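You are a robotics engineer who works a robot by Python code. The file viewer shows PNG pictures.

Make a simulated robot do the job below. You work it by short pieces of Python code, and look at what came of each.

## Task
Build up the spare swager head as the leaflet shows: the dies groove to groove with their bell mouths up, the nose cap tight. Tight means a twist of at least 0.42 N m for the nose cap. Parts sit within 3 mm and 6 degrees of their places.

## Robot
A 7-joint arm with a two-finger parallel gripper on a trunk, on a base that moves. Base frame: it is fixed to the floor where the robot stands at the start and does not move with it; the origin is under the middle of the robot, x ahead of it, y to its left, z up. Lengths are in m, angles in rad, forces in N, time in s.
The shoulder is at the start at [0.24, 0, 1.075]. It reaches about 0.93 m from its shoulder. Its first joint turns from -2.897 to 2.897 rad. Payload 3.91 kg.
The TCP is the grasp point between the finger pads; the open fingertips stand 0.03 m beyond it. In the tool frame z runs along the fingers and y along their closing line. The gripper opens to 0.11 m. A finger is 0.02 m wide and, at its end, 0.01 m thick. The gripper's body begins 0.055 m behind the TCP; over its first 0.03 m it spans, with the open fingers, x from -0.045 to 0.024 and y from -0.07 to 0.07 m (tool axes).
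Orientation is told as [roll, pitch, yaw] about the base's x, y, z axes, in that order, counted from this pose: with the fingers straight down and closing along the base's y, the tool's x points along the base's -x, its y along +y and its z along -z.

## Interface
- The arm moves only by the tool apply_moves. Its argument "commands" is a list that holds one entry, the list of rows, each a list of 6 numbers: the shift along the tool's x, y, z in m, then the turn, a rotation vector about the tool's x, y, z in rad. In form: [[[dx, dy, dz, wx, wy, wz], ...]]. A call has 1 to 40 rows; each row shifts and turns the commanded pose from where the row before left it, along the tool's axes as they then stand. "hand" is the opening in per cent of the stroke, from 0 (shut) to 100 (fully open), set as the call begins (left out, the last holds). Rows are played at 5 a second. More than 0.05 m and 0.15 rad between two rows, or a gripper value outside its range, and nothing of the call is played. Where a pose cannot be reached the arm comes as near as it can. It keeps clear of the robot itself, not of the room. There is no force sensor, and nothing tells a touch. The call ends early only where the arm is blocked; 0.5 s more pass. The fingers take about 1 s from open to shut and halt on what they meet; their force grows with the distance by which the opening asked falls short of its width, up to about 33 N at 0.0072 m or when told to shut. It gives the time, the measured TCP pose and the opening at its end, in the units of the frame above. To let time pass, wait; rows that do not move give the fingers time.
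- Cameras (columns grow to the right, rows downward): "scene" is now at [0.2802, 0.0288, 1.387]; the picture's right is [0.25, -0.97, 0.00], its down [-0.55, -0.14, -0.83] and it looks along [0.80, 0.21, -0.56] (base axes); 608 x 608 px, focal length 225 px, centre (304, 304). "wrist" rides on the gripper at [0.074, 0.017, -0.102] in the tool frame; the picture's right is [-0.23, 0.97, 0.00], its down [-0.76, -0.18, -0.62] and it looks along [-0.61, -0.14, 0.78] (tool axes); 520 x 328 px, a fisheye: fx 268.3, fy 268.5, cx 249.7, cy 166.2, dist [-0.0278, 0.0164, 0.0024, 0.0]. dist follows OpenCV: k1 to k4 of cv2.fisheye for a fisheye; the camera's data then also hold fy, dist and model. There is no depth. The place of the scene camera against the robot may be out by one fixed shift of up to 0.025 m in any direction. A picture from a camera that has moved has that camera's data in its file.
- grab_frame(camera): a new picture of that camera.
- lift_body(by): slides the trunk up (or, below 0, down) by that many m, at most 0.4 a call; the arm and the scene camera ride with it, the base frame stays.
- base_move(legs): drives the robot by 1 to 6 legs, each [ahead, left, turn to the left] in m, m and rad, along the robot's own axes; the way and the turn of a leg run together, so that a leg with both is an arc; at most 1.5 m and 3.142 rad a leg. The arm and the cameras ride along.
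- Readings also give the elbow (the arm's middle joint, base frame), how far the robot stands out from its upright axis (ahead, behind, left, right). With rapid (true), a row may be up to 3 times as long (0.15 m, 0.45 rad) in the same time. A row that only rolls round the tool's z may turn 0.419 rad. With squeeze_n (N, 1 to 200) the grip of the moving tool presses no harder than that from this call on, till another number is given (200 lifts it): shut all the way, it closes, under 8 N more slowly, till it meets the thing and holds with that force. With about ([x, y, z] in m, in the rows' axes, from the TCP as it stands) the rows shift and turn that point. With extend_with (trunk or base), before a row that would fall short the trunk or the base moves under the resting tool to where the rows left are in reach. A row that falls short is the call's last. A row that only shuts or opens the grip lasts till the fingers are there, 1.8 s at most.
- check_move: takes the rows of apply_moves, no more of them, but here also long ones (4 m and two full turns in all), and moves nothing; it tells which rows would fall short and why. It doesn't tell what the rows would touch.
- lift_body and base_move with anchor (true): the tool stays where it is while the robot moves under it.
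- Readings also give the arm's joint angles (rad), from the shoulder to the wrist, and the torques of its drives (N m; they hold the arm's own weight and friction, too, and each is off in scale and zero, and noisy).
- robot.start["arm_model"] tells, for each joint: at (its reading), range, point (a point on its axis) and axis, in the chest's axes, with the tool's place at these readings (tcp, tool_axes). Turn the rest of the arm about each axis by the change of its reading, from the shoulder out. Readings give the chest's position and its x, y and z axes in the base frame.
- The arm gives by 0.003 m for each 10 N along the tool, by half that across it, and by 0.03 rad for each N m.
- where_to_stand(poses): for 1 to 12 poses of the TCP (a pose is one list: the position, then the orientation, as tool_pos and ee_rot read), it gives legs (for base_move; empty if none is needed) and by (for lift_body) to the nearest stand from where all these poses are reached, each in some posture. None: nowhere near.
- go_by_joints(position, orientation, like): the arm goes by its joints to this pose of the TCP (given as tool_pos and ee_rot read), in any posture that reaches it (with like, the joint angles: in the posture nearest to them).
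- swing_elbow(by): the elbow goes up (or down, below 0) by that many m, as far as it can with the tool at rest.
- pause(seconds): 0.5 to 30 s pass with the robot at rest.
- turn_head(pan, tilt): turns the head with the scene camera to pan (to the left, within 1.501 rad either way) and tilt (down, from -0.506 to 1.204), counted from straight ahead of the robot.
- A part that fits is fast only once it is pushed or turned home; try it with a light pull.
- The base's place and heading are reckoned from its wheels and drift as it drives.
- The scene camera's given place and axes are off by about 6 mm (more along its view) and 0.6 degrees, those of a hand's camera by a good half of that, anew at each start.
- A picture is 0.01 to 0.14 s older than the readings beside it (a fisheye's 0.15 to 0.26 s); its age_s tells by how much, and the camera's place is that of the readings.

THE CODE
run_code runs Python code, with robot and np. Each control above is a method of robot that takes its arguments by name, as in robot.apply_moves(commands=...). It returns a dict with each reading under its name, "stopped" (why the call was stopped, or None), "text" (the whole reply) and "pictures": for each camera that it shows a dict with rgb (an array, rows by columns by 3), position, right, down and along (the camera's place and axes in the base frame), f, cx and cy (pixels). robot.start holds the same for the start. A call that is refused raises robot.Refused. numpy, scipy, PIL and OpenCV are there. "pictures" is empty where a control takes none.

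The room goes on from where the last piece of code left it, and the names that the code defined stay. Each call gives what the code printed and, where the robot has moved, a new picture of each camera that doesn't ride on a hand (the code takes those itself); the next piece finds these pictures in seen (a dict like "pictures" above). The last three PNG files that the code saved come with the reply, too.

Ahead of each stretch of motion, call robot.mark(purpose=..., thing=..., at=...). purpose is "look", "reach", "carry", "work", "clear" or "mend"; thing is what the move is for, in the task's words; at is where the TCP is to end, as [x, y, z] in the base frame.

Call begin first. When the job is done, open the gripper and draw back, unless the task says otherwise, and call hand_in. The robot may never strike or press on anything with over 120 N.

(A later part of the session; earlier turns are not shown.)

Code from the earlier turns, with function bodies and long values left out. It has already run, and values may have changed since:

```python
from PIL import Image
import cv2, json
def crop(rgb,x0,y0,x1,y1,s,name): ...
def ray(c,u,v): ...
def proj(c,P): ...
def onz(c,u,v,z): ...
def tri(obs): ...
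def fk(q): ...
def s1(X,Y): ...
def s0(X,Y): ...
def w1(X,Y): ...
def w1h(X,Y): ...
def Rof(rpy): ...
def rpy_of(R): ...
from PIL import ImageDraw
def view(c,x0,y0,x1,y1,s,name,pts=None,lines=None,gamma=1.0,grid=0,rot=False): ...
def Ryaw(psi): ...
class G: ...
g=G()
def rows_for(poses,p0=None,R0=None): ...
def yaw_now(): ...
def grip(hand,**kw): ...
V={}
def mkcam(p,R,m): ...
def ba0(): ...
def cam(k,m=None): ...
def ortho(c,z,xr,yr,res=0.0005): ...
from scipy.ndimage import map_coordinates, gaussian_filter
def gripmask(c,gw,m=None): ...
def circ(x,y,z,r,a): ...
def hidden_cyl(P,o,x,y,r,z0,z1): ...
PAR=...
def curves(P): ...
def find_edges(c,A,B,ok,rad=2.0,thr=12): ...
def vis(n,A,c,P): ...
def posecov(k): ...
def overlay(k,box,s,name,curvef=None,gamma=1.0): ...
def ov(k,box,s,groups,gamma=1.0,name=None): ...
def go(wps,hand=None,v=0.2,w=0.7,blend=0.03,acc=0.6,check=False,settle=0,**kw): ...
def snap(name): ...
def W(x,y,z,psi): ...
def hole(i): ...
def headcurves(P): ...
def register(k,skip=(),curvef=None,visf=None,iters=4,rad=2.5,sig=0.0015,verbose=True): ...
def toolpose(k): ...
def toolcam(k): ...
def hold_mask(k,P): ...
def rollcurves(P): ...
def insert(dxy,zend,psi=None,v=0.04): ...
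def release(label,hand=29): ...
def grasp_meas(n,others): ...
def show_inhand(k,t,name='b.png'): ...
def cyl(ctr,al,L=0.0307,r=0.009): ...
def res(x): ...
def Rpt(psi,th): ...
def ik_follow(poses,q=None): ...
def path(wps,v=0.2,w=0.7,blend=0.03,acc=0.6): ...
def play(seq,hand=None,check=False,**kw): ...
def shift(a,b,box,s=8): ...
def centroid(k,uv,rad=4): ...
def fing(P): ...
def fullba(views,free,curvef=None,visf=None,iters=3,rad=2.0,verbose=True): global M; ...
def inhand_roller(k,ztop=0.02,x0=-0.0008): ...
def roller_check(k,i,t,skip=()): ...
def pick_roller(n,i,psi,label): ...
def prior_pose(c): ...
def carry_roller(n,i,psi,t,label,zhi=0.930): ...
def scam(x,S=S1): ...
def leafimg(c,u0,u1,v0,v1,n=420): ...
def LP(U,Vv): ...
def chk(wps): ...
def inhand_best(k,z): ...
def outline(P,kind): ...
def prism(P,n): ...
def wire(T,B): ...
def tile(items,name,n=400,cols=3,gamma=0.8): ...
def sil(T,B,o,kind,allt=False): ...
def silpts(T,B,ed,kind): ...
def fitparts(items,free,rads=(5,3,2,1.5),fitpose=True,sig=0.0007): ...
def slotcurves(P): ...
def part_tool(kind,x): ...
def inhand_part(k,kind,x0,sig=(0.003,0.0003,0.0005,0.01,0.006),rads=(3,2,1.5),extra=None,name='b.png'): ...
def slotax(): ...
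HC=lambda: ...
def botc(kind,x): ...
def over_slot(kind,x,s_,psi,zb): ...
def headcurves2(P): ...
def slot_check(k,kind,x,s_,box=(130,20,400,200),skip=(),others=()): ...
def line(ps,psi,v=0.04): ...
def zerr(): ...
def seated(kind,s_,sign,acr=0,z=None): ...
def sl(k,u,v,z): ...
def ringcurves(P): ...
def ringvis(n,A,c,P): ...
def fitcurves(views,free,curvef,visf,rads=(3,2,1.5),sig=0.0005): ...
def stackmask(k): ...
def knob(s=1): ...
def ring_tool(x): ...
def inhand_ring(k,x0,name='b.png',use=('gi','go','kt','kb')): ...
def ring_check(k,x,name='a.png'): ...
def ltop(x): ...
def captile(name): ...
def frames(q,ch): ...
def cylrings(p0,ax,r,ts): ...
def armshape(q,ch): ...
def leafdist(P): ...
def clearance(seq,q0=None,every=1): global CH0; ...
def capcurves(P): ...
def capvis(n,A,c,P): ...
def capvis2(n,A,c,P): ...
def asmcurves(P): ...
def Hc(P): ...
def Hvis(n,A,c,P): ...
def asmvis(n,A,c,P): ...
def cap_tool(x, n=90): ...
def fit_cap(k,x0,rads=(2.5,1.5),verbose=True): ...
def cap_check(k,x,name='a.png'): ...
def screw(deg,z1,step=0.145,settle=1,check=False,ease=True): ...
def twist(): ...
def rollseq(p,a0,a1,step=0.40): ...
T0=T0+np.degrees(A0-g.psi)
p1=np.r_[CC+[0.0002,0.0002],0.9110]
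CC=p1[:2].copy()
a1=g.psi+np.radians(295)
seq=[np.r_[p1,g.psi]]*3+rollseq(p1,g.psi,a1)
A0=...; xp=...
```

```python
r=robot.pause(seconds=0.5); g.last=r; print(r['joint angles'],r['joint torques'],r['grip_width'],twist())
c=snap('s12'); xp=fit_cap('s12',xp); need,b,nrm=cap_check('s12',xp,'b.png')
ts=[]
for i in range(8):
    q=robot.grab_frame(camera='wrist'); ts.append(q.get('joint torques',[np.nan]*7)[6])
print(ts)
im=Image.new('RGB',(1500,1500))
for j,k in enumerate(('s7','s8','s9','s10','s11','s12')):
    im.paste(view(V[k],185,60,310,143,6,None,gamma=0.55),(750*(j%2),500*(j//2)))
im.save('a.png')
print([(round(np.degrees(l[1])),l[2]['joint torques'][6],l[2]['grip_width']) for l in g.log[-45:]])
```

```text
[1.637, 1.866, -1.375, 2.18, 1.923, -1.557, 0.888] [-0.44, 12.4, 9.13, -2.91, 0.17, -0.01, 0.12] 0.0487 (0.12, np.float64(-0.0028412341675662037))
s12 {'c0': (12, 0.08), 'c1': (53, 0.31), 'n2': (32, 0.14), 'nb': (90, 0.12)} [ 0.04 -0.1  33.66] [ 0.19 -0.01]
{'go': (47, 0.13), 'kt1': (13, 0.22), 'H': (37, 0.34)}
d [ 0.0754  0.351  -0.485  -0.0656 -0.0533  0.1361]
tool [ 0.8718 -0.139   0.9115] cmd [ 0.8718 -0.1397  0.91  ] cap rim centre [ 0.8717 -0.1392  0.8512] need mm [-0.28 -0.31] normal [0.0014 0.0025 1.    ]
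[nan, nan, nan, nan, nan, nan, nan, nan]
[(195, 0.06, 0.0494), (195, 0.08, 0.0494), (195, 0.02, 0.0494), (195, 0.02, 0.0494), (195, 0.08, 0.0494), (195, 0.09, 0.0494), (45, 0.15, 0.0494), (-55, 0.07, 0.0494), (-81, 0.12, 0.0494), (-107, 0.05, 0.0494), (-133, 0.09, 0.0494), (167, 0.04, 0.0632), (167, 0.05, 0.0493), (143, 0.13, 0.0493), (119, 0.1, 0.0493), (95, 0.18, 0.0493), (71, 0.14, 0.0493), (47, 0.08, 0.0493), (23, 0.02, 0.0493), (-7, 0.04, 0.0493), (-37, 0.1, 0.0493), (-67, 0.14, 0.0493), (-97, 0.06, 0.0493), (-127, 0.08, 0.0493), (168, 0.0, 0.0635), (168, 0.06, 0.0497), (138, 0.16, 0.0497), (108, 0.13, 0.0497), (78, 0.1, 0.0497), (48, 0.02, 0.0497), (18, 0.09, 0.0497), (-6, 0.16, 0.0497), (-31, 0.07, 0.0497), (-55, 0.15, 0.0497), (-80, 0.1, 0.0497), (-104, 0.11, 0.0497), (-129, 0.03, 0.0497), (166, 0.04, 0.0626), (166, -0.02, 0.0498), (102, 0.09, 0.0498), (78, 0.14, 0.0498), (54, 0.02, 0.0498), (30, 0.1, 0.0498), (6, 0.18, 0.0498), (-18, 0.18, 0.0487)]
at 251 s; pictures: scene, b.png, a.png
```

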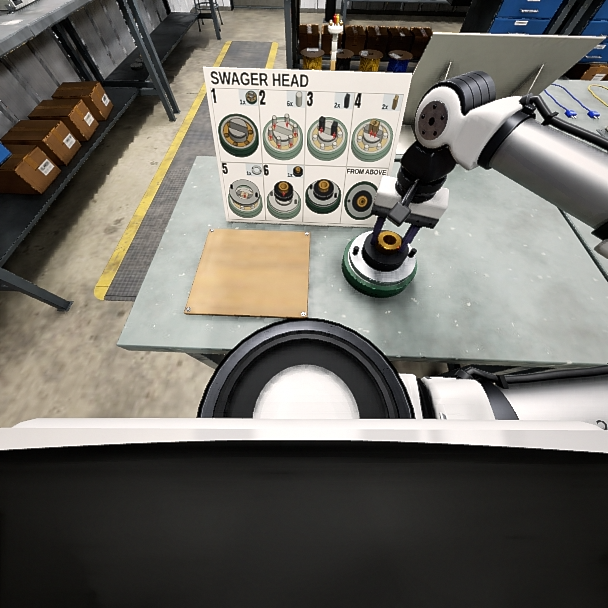

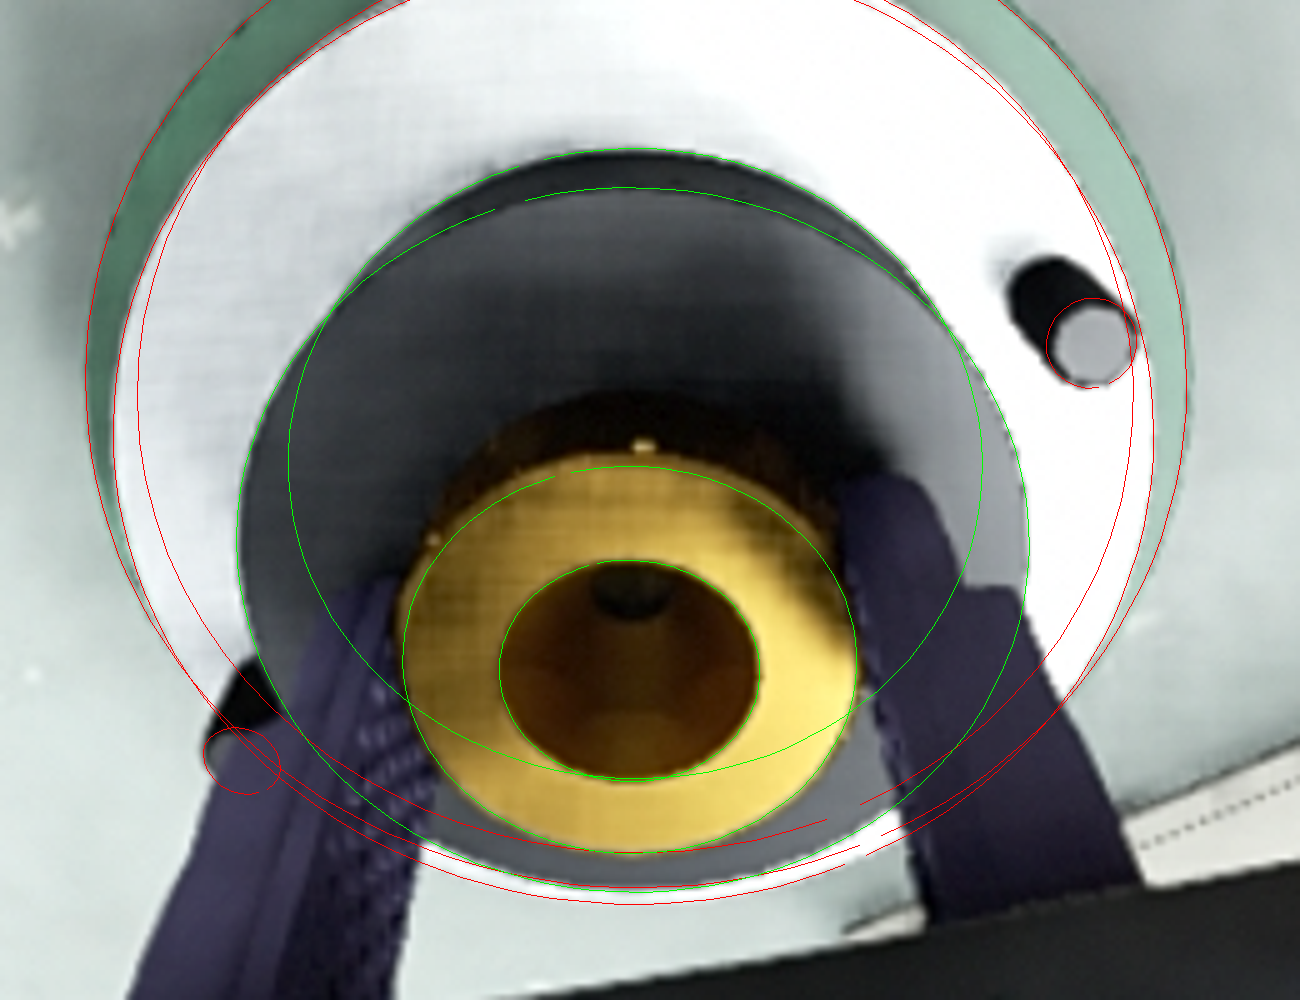

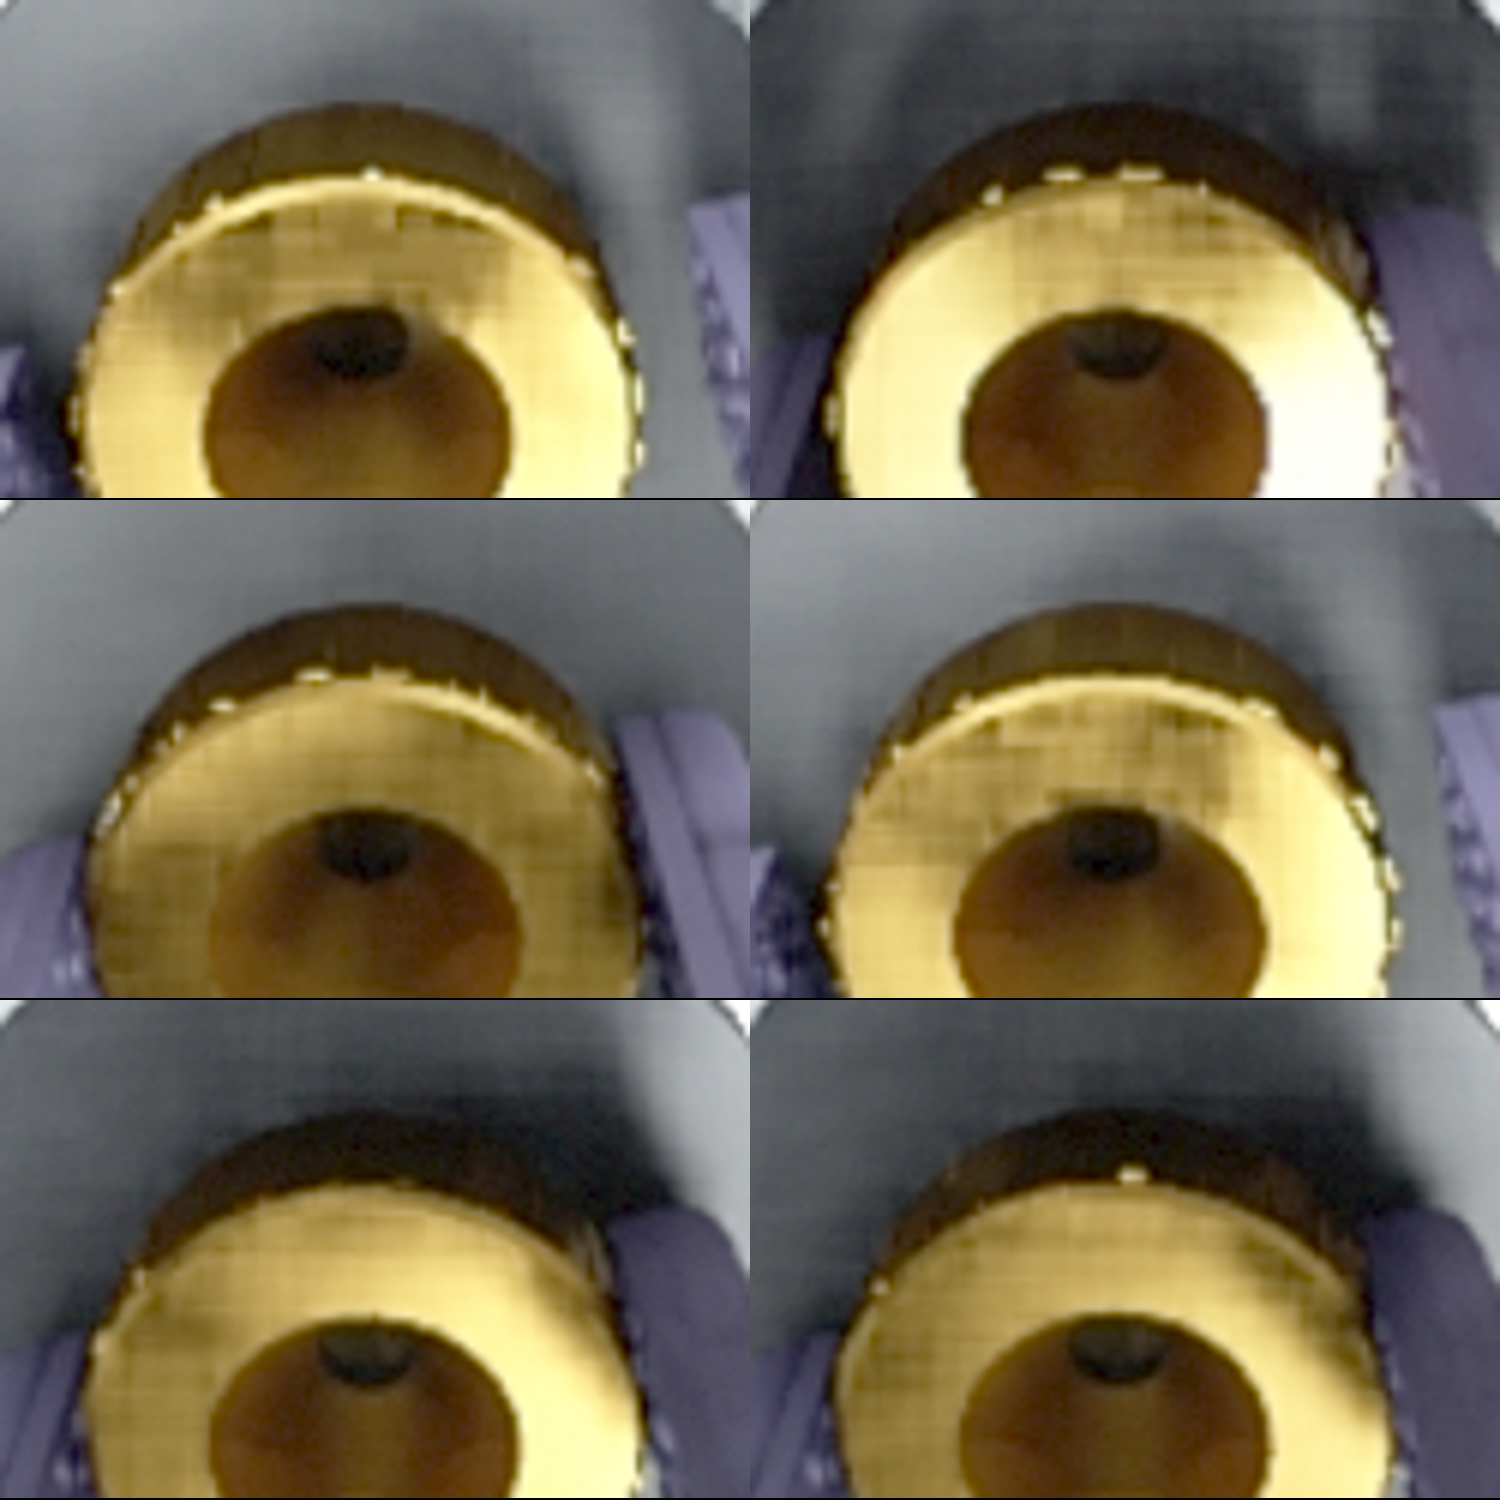

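```python
def unwrap(k,x,zs=None):
    c=toolcam(k); a=np.radians(np.arange(-100,100,0.25)); hn=PAR['cz2']-PAR['cz1']; rows=[]
    for r_,z in [(0.025,-hn+d) for d in np.arange(0.018,0,-0.00025)]+[(rr,-hn) for rr in np.arange(0.025,0.014,-0.00025)]:
        u=proj(c,circ(x[0],x[1],x[2]+z,r_,a))-0.5
        rows.append(np.stack([map_coordinates(c['rgb'][...,j].astype(float),[u[:,1],u[:,0]],order=3,mode='nearest') for j in range(3)],-1))
    A=np.array(rows).clip(0,255); return A
XP={}
ks=('s7','s8','s9','s10','s11','s12')
im=Image.new('RGB',(1600,236*len(ks)))
for j,k in enumerate(ks):
    XP[k]=fit_cap(k,np.r_[0.0002,0,0.0337,0,0],verbose=False); A=unwrap(k,XP[k]); L=A.mean(2)
    H=(L-gaussian_filter(L,(0,24)))/(gaussian_filter(L,(2,24))+6)
    im.paste(Image.fromarray((128+H*330).clip(0,255).astype(np.uint8)).resize((1600,232),Image.BICUBIC),(0,236*j))
d=ImageDraw.Draw(im)
for t in range(0,1600,80): d.line([t,0,t,8],fill=(255,0,0))
im.save('a.png')
```

```text
at 251 s; pictures: a.png
```

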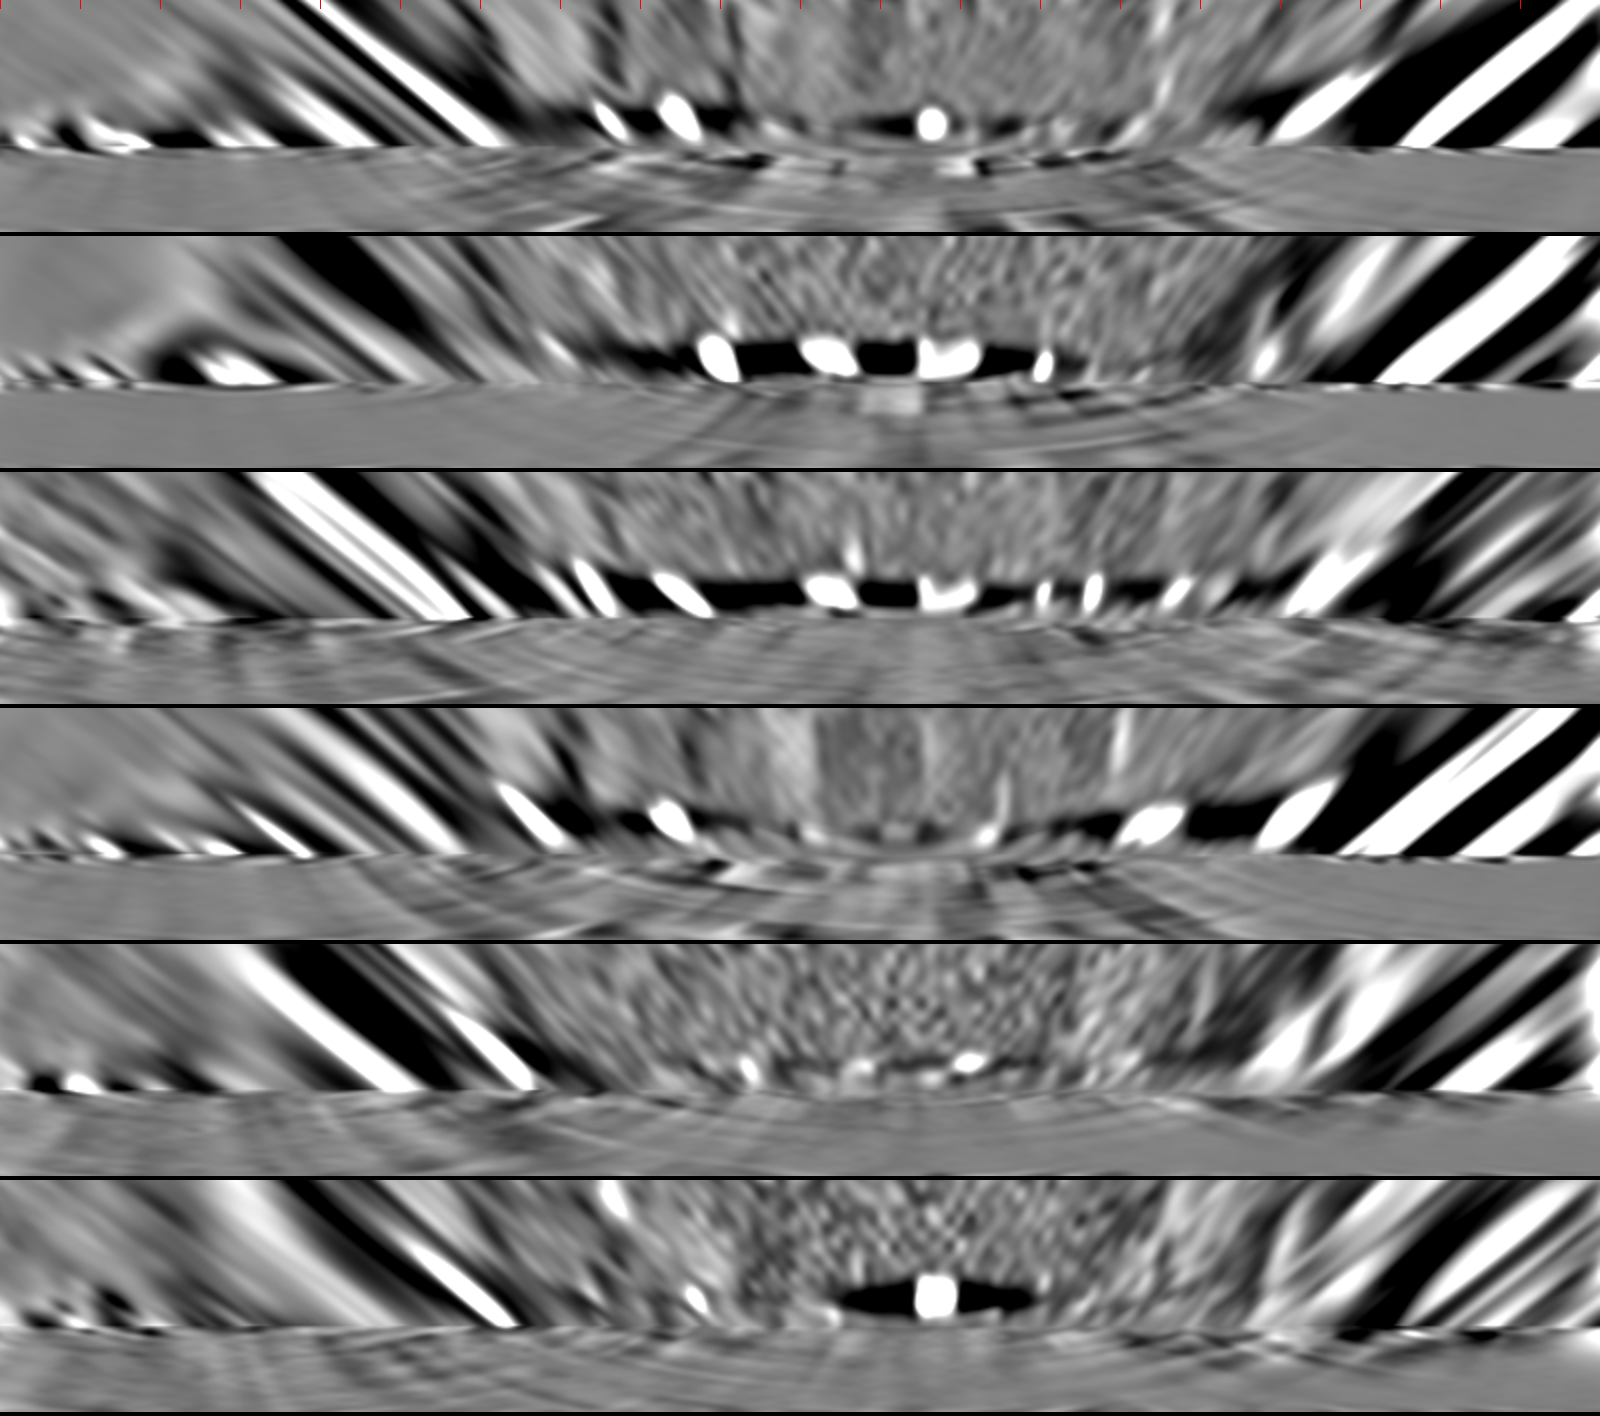

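```python
def nudge(a,n=1):
    seq=[np.r_[g.p,g.psi-a*(i+1)/n] for i in range(n)]
    r=play(seq); print('   -> tq7',r['joint torques'][6],'wind-up',round(twist()[1],4),'q7',r['joint angles'][6],'grip',r['grip_width']); return r
for i in range(3):
    r=nudge(0.016)
    if r['joint torques'][6]>0.75: break
c=snap('s13')
```

```text
t 251.5 n 1 pos [0.8724, -0.1388, 0.912] err mm [0.6 0.9 2. ] rot err [0.002 0.002 0.001] grip 0.0488 stopped None
   q [1.637, 1.868, -1.375, 2.18, 1.923, -1.557, 0.901] tq [-0.11, 11.67, 7.89, -2.79, 0.2, 0.07, 0.19] chest [0.4388, 0.0361, 0.9989] trunk [-0.515, 0.167]
   -> tq7 0.19 wind-up 0.0012 q7 0.901 grip 0.0488
t 251.9 n 1 pos [0.8725, -0.1389, 0.912] err mm [0.7 0.8 2. ] rot err [-0.     0.002  0.006] grip 0.0483 stopped None
   q [1.637, 1.868, -1.377, 2.18, 1.925, -1.555, 0.915] tq [0.46, 11.94, 8.25, -3.35, 0.14, 0.12, 0.31] chest [0.4389, 0.0361, 0.9988] trunk [-0.515, 0.167]
   -> tq7 0.31 wind-up 0.0062 q7 0.915 grip 0.0483
t 252.3 n 1 pos [0.8725, -0.1389, 0.9121] err mm [0.7 0.8 2.1] rot err [0.001 0.001 0.007] grip 0.0484 stopped None
   q [1.637, 1.869, -1.377, 2.18, 1.927, -1.555, 0.927] tq [0.13, 11.8, 8.52, -3.42, -0.03, 0.02, 0.27] chest [0.4389, 0.0361, 0.9989] trunk [-0.515, 0.167]
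   -> tq7 0.27 wind-up 0.0072 q7 0.927 grip 0.0484
at 252 s; pictures: scene
```

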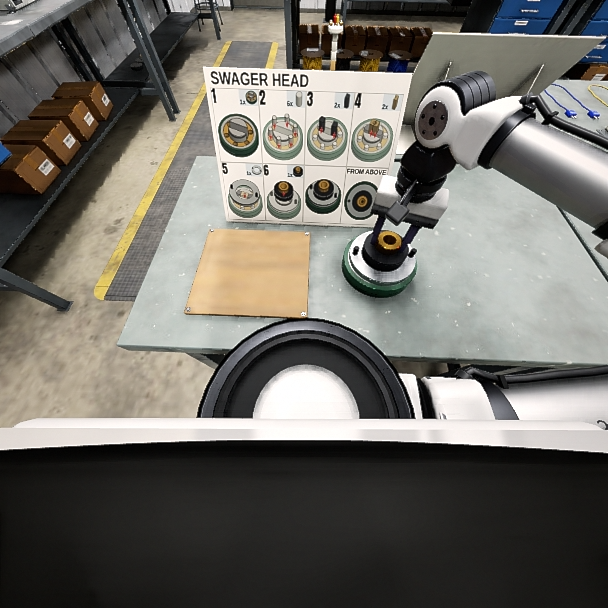

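```python
for i in range(4):
    r=nudge(0.03)
    if r['joint torques'][6]>0.7: break
c=snap('s14'); xp=fit_cap('s14',xp); need,b,nrm=cap_check('s14',xp,'b.png')
```

```text
t 252.7 n 1 pos [0.8726, -0.139, 0.9121] err mm [0.8 0.7 2.1] rot err [0.002 0.001 0.022] grip 0.0483 stopped None
   q [1.637, 1.871, -1.377, 2.178, 1.927, -1.553, 0.941] tq [0.08, 11.54, 8.83, -3.44, 0.14, -0.04, 0.64] chest [0.4389, 0.0361, 0.9989] trunk [-0.515, 0.167]
   -> tq7 0.64 wind-up 0.0222 q7 0.941 grip 0.0483
t 253.1 n 1 pos [0.8725, -0.1389, 0.9121] err mm [0.7 0.8 2.1] rot err [0.    0.    0.021] grip 0.0482 stopped None
   q [1.639, 1.874, -1.379, 2.18, 1.927, -1.55, 0.972] tq [0.62, 11.41, 7.28, -2.65, 0.54, -0.48, 0.64] chest [0.4388, 0.0362, 0.999] trunk [-0.515, 0.167]
   -> tq7 0.64 wind-up 0.0212 q7 0.972 grip 0.0482
t 253.5 n 1 pos [0.8724, -0.1389, 0.9121] err mm [0.6 0.8 2.1] rot err [-0.002  0.001  0.025] grip 0.0482 stopped None
   q [1.639, 1.876, -1.381, 2.18, 1.929, -1.548, 0.998] tq [0.36, 12.57, 7.85, -3.53, 0.15, -0.06, 0.89] chest [0.4387, 0.0361, 0.9989] trunk [-0.515, 0.167]
   -> tq7 0.89 wind-up 0.0252 q7 0.998 grip 0.0482
s14 {'c0': (12, 0.13), 'c1': (54, 0.17), 'n2': (31, 0.1), 'nb': (90, 0.11)} [ 0.2  -0.08 33.79] [0.22 0.15]
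{'go': (53, 0.13), 'kt1': (4, 0.33), 'H': (39, 0.46)}
d [ 0.2331 -0.0007 -0.5189 -0.1775 -0.2007  0.0564]
tool [ 0.872  -0.1391  0.9115] cmd [ 0.8718 -0.1397  0.91  ] cap rim centre [ 0.8717 -0.1393  0.851 ] need mm [-0.29 -0.2 ] normal [0.0043 0.0036 1.    ]
at 253 s; pictures: scene, b.png
```

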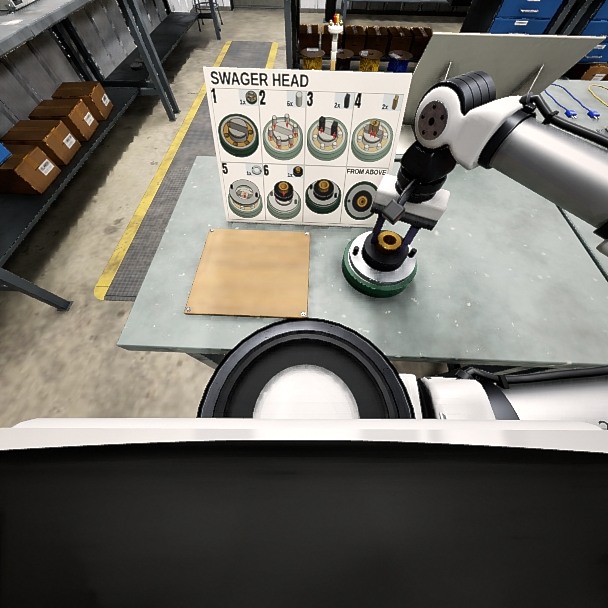

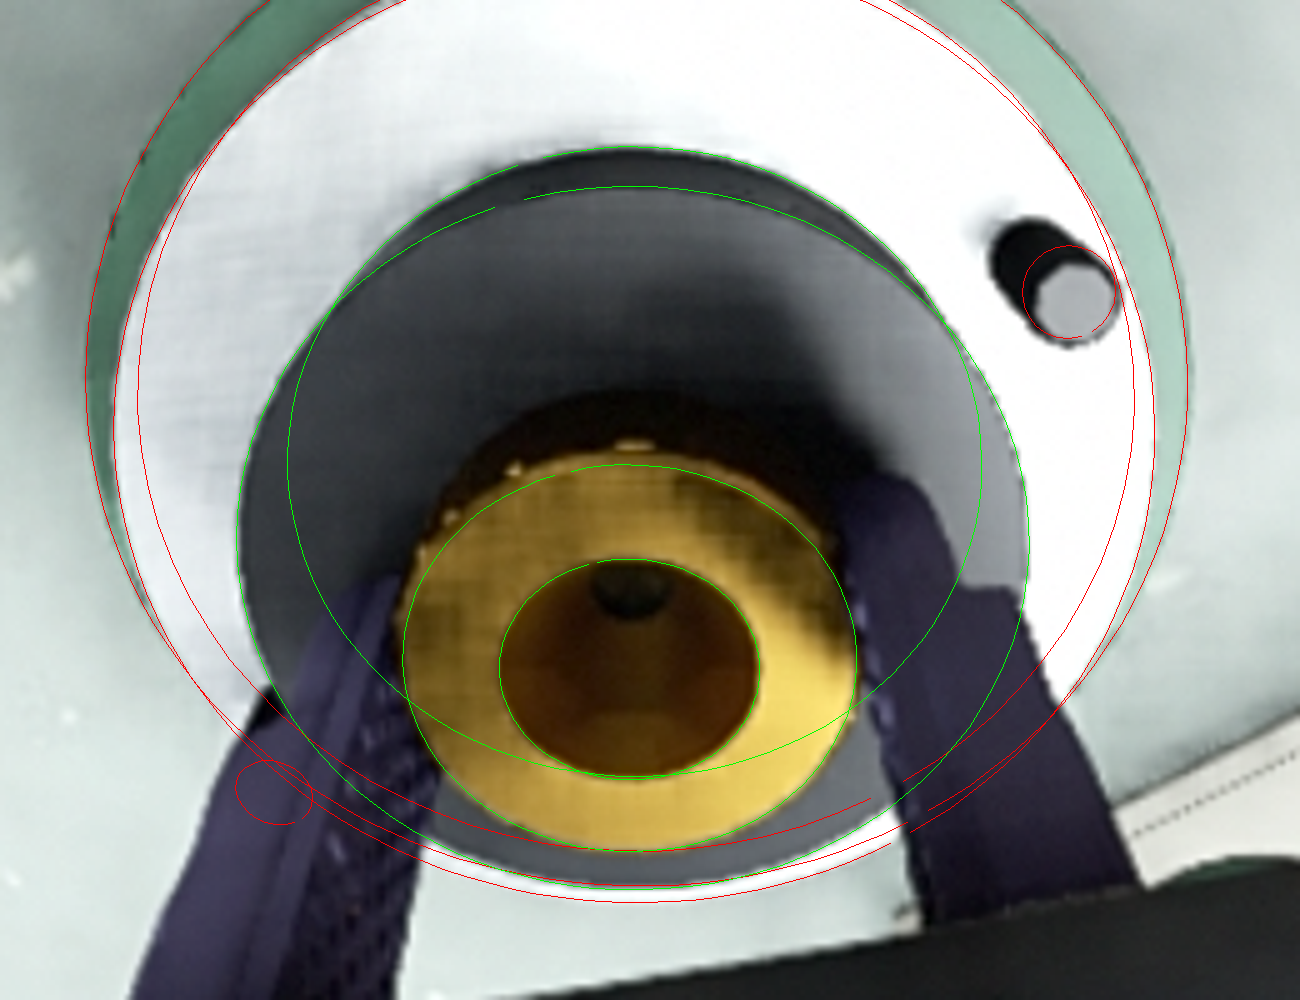

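```python
r=robot.pause(seconds=0.7); g.last=r; print(r['joint angles'],r['joint torques'],r['grip_width'],twist())
c=snap('s15'); xp=fit_cap('s15',xp); need,b,nrm=cap_check('s15',xp,'b.png')
ks=('s12','s13','s14','s15')
im=Image.new('RGB',(1600,236*len(ks)))
for j,k in enumerate(ks):
    XP[k]=fit_cap(k,np.r_[0.0002,0,0.0337,0,0],verbose=False); A=unwrap(k,XP[k]); L=A.mean(2)
    H=(L-gaussian_filter(L,(0,24)))/(gaussian_filter(L,(2,24))+6)
    im.paste(Image.fromarray((128+H*330).clip(0,255).astype(np.uint8)).resize((1600,232),Image.BICUBIC),(0,236*j))
im.save('a.png')
```

```text
[1.639, 1.876, -1.381, 2.18, 1.929, -1.548, 0.998] [0.92, 11.36, 7.87, -3.36, 0.03, -0.02, 0.92] 0.0481 (0.92, np.float64(0.02515926326232845))
s15 {'c0': (12, 0.08), 'c1': (54, 0.25), 'n2': (31, 0.1), 'nb': (90, 0.13)} [ 0.05 -0.08 33.83] [0.19 0.1 ]
{'go': (54, 0.14), 'kt1': (13, 0.33), 'H': (36, 0.37)}
d [ 0.0522  0.0173 -0.4322 -0.1845 -0.4555  0.422 ]
tool [ 0.8719 -0.1391  0.9116] cmd [ 0.8718 -0.1397  0.91  ] cap rim centre [ 0.8717 -0.1392  0.8511] need mm [-0.3  -0.23] normal [0.0029 0.0031 1.    ]
at 254 s; pictures: scene, b.png, a.png
```

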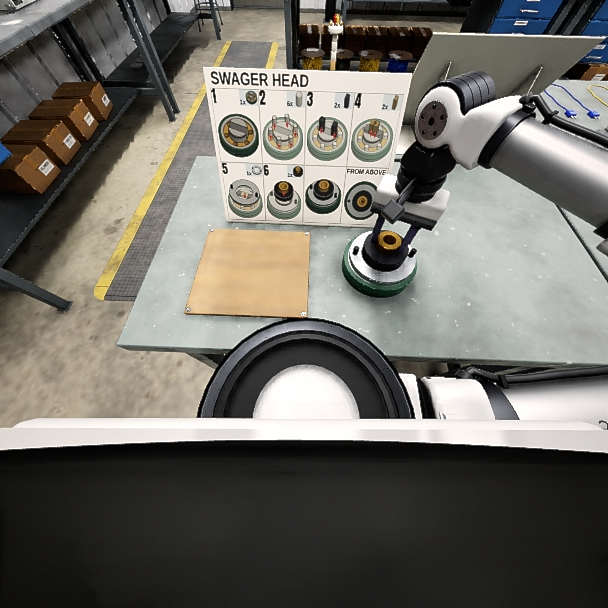

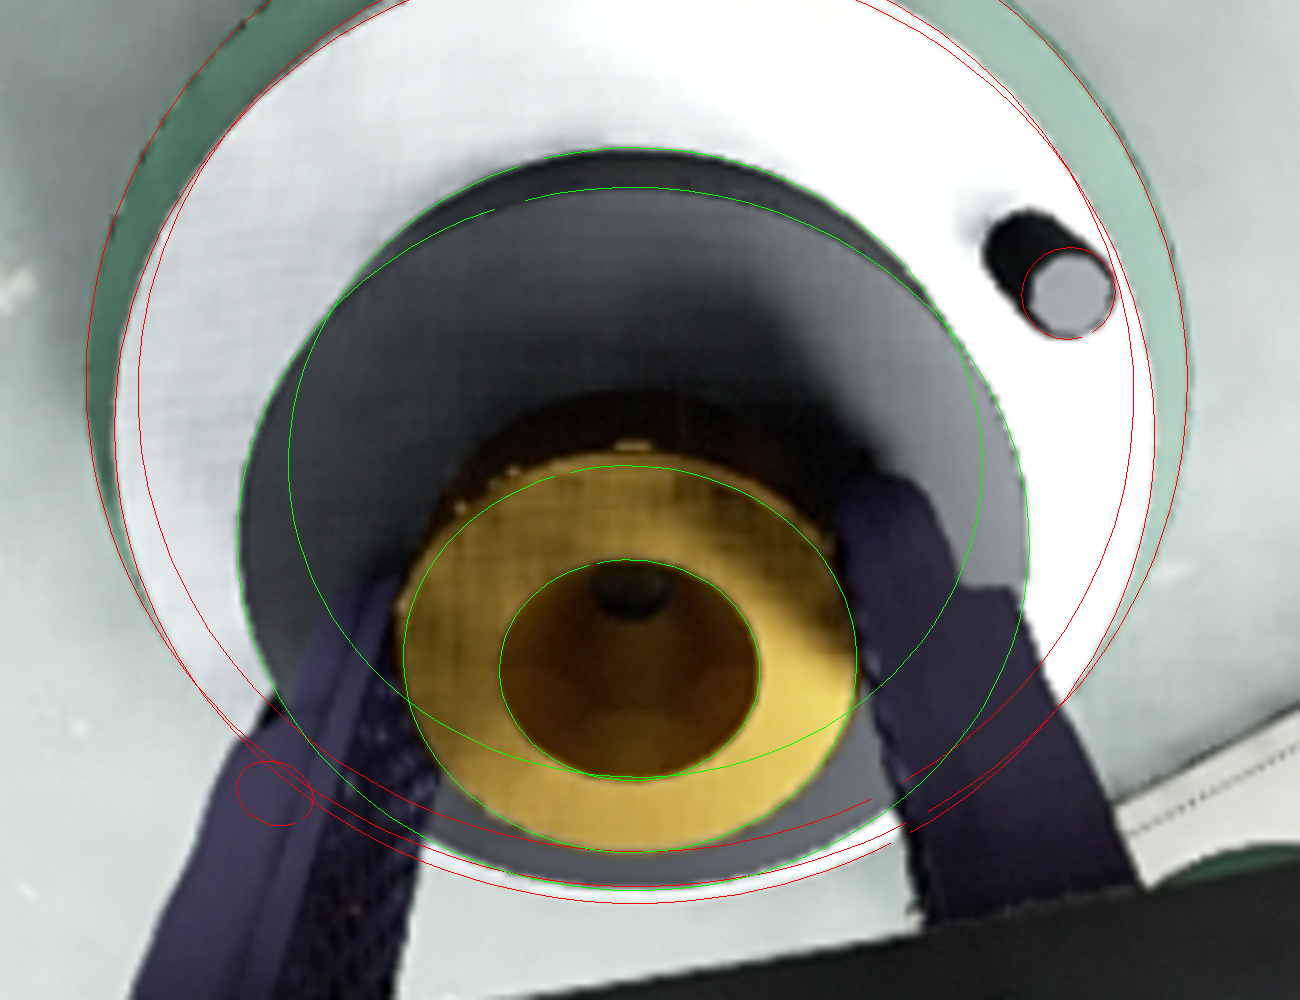

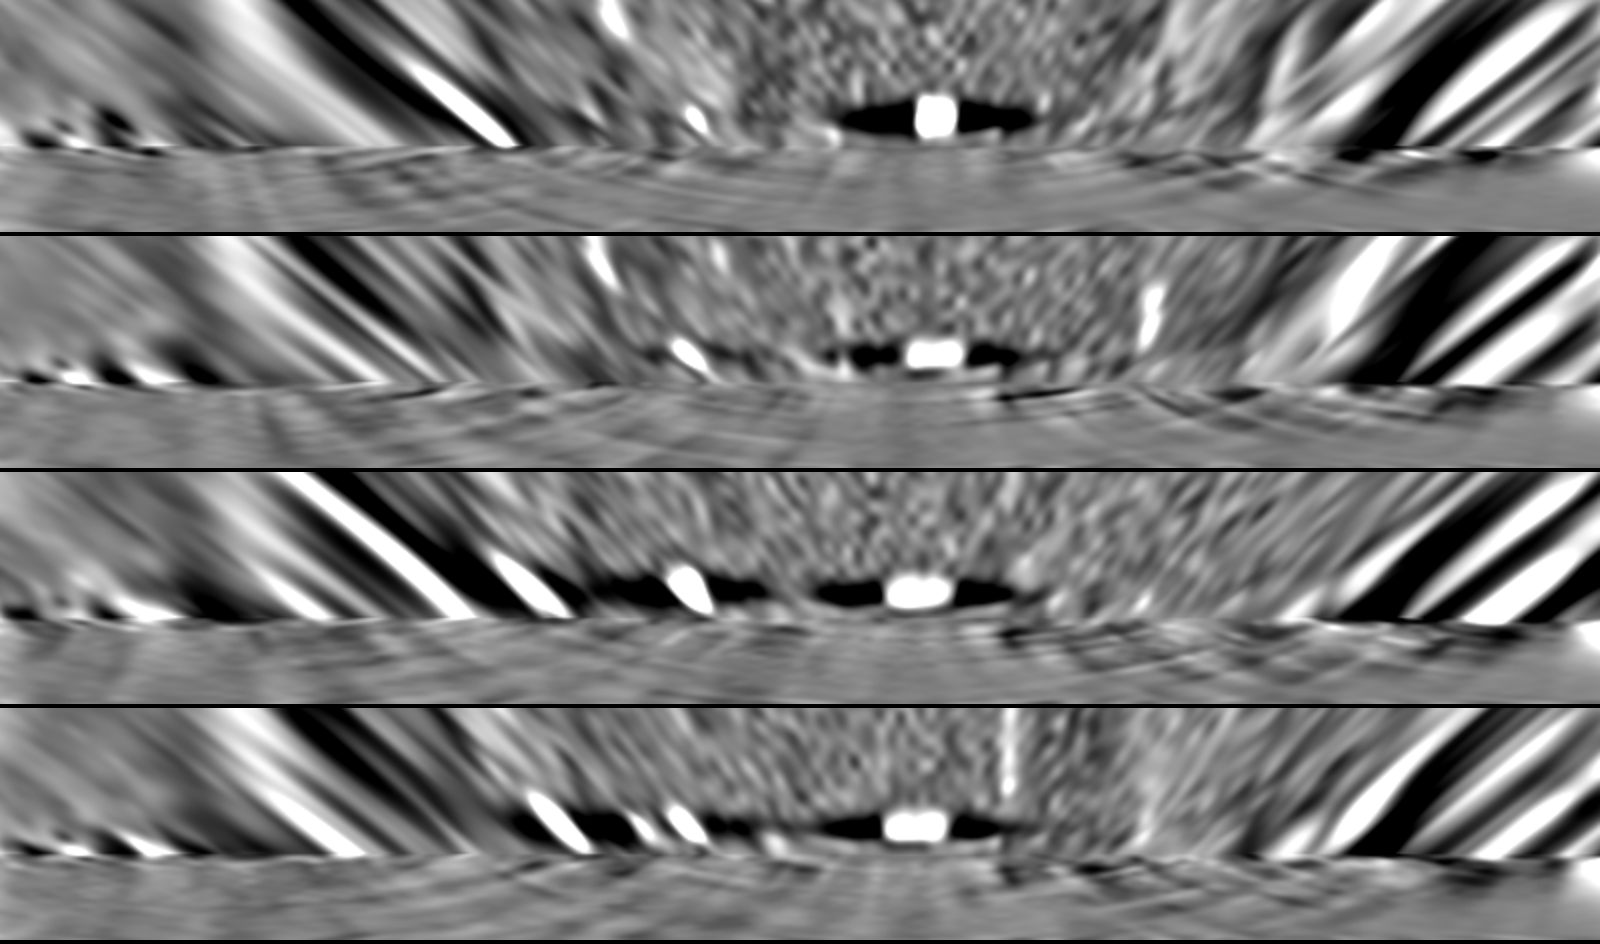

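```python
end=(0.80,-0.17,1.04)
wps=[(g.p[0],g.p[1],0.985,g.psi),(end[0],end[1],end[2],g.psi)]
print(go(wps,v=0.2,blend=0.04,check=True))
robot.mark(purpose="clear",thing="nose cap",at=list(end))
r=grip(62)
assert r['grip_width']>0.058
r=go(wps,hand=100,v=0.2,blend=0.04,settle=1)
c=snap('end')
Image.fromarray(V['end']['rgb']).resize((1560,984),Image.LANCZOS).save('b.png')
```

```text
every row is in reach
t 254.9 n 1 pos [0.8724, -0.1389, 0.9121] err mm [0.6 0.8 2.1] rot err [-0.004 -0.     0.   ] grip 0.0683 stopped None
   q [1.641, 1.88, -1.382, 2.18, 1.93, -1.545, 1.021] tq [0.12, 11.85, 7.9, -2.77, 0.12, 0.02, 0.04] chest [0.4388, 0.0362, 0.9989] trunk [-0.515, 0.167]
t 257.1 n 9 pos [0.7991, -0.1706, 1.0442] err mm [-0.9 -0.6  4.2] rot err [-0.003 -0.001 -0.002] grip 0.1099 stopped None
   q [1.871, 1.946, -1.031, 2.112, 2.182, -1.794, 0.873] tq [-0.85, 11.12, 6.82, -4.21, 0.07, -0.12, 0.06] chest [0.4382, 0.0368, 0.9994] trunk [-0.515, 0.167]
at 257 s; pictures: scene, b.png
```

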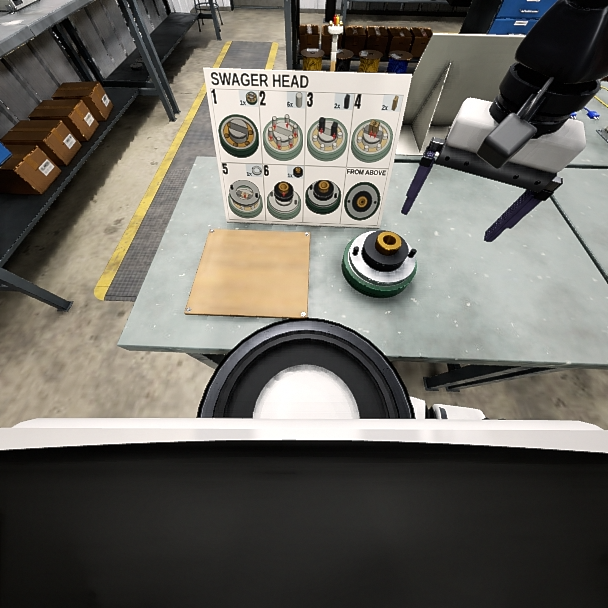

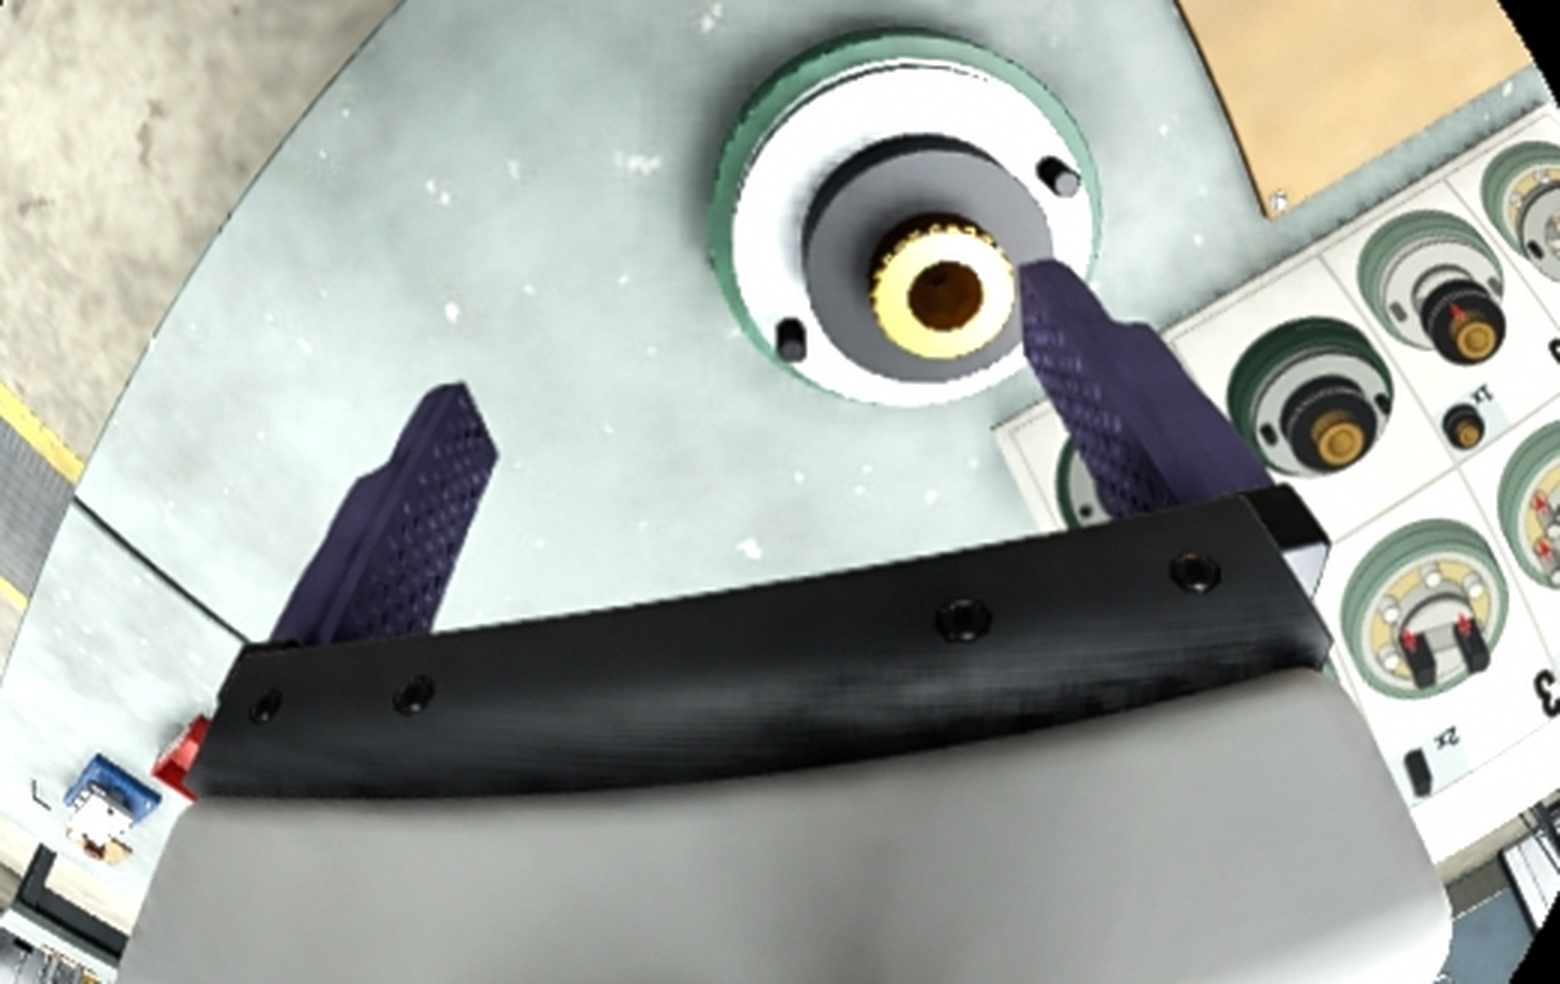

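```python
k='end'
hb=PAR['cz1']-PAR['cz0']; hn=PAR['cz2']-PAR['cz1']
P2=dict(PAR,cx=PAR['hx'],cy=PAR['hy'],cz0=0.8511,cz1=0.8511+hb,cz2=0.8511+hb+hn)
mk=np.zeros((328,520),np.uint8); cv2.fillConvexPoly(mk,cv2.convexHull(np.round(proj(cam(k),np.vstack([A for A,B in capcurves(P2).values()]))).astype(np.int32)),1)
V[k]['xmask']=cv2.dilate(mk,np.ones((5,5),np.uint8))>0
print(register(k,skip=('sp','sl-1','sl1'),curvef=asmcurves,visf=asmvis,sig=0.0015)[0])
ov(k,(225,0,385,145),7,[[A for n,(A,B) in asmcurves(PAR).items() if n in('go','kt1','kt-1','H')],[A for n,(A,B) in capcurves(P2).items() if n!='n1']],0.9,'a.png')
view(seen['scene'],200,60,440,310,5,'b.png')
```

```text
{'go': (87, 0.13), 'kt-1': (13, 0.4), 'kt1': (13, 0.25), 'H': (75, 0.46), 'ro': (15, 0.14)}
d [ 0.8059  0.592  -1.2782 -0.218   0.4003  0.027 ]
[ 0.8004 -0.1699  1.042 ]
at 257 s; pictures: a.png, b.png
```

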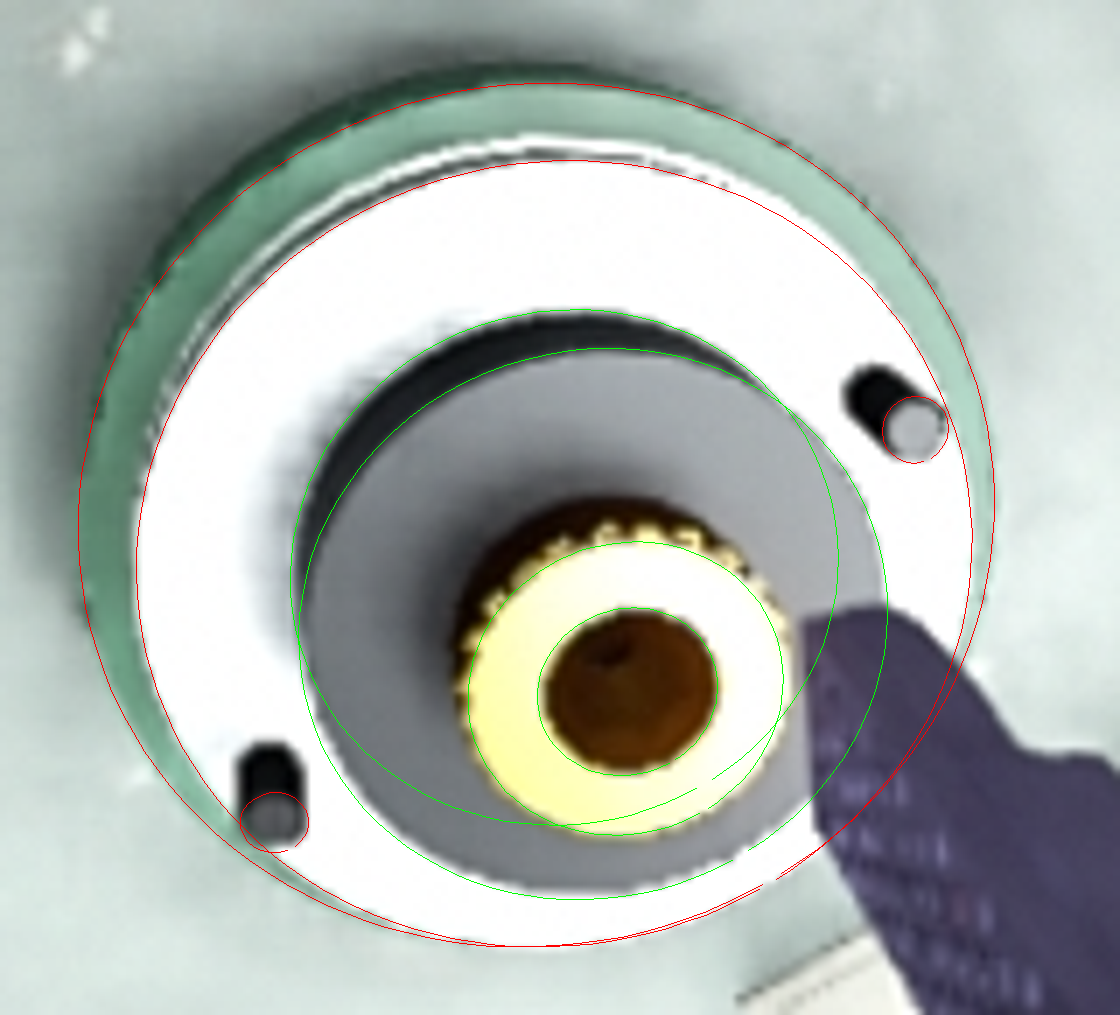

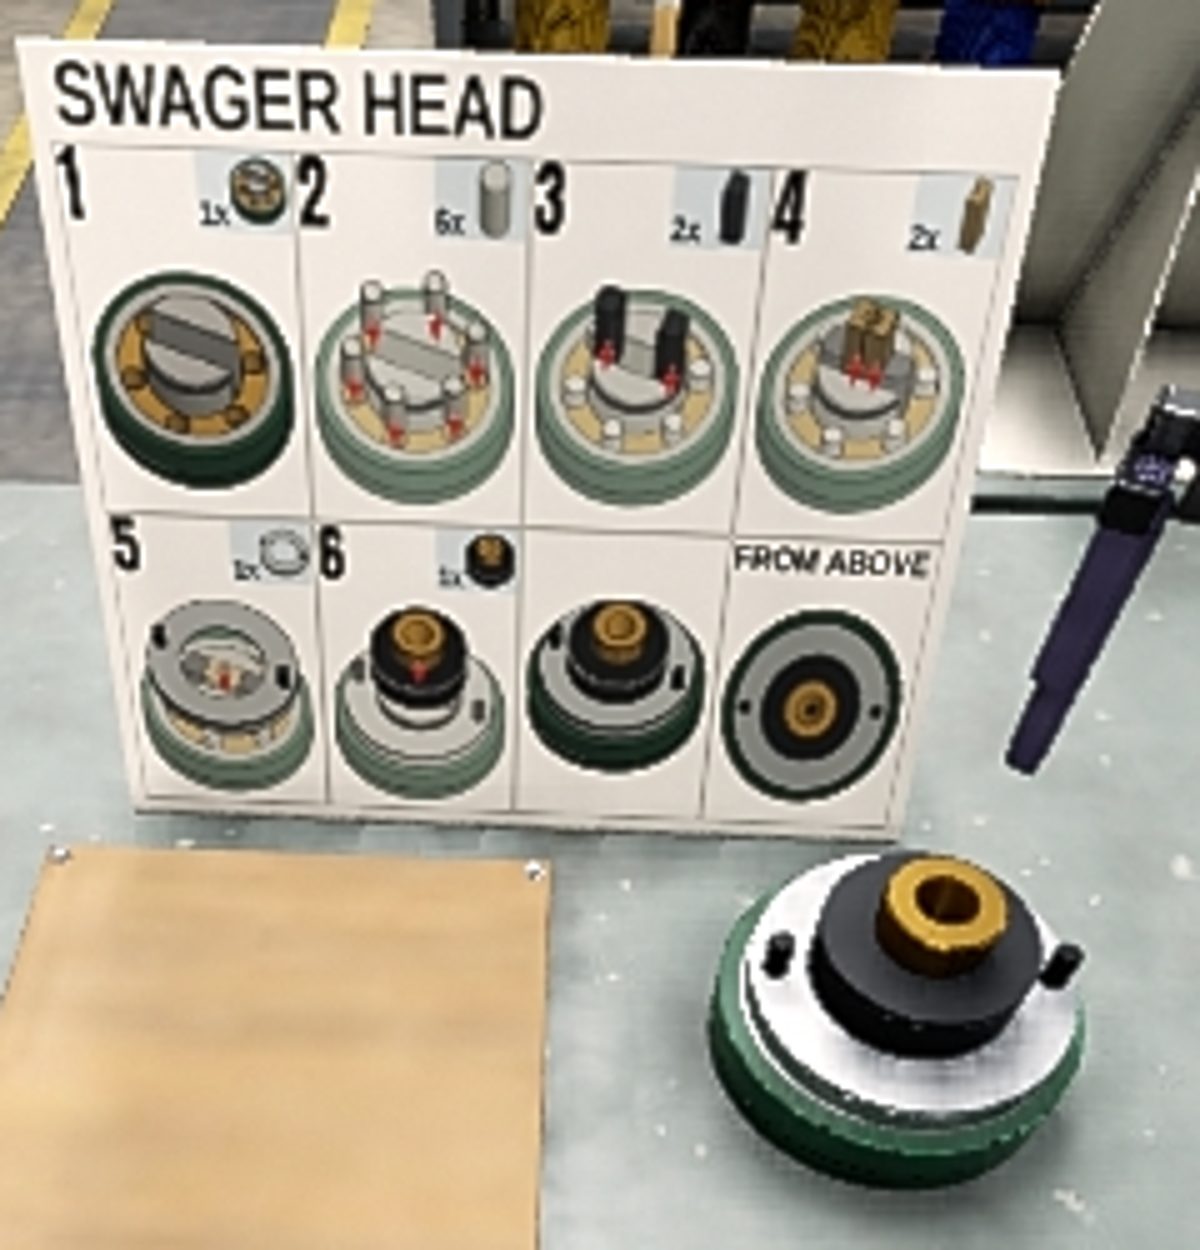

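Request:
hand_in()

```text
Handed in.
```

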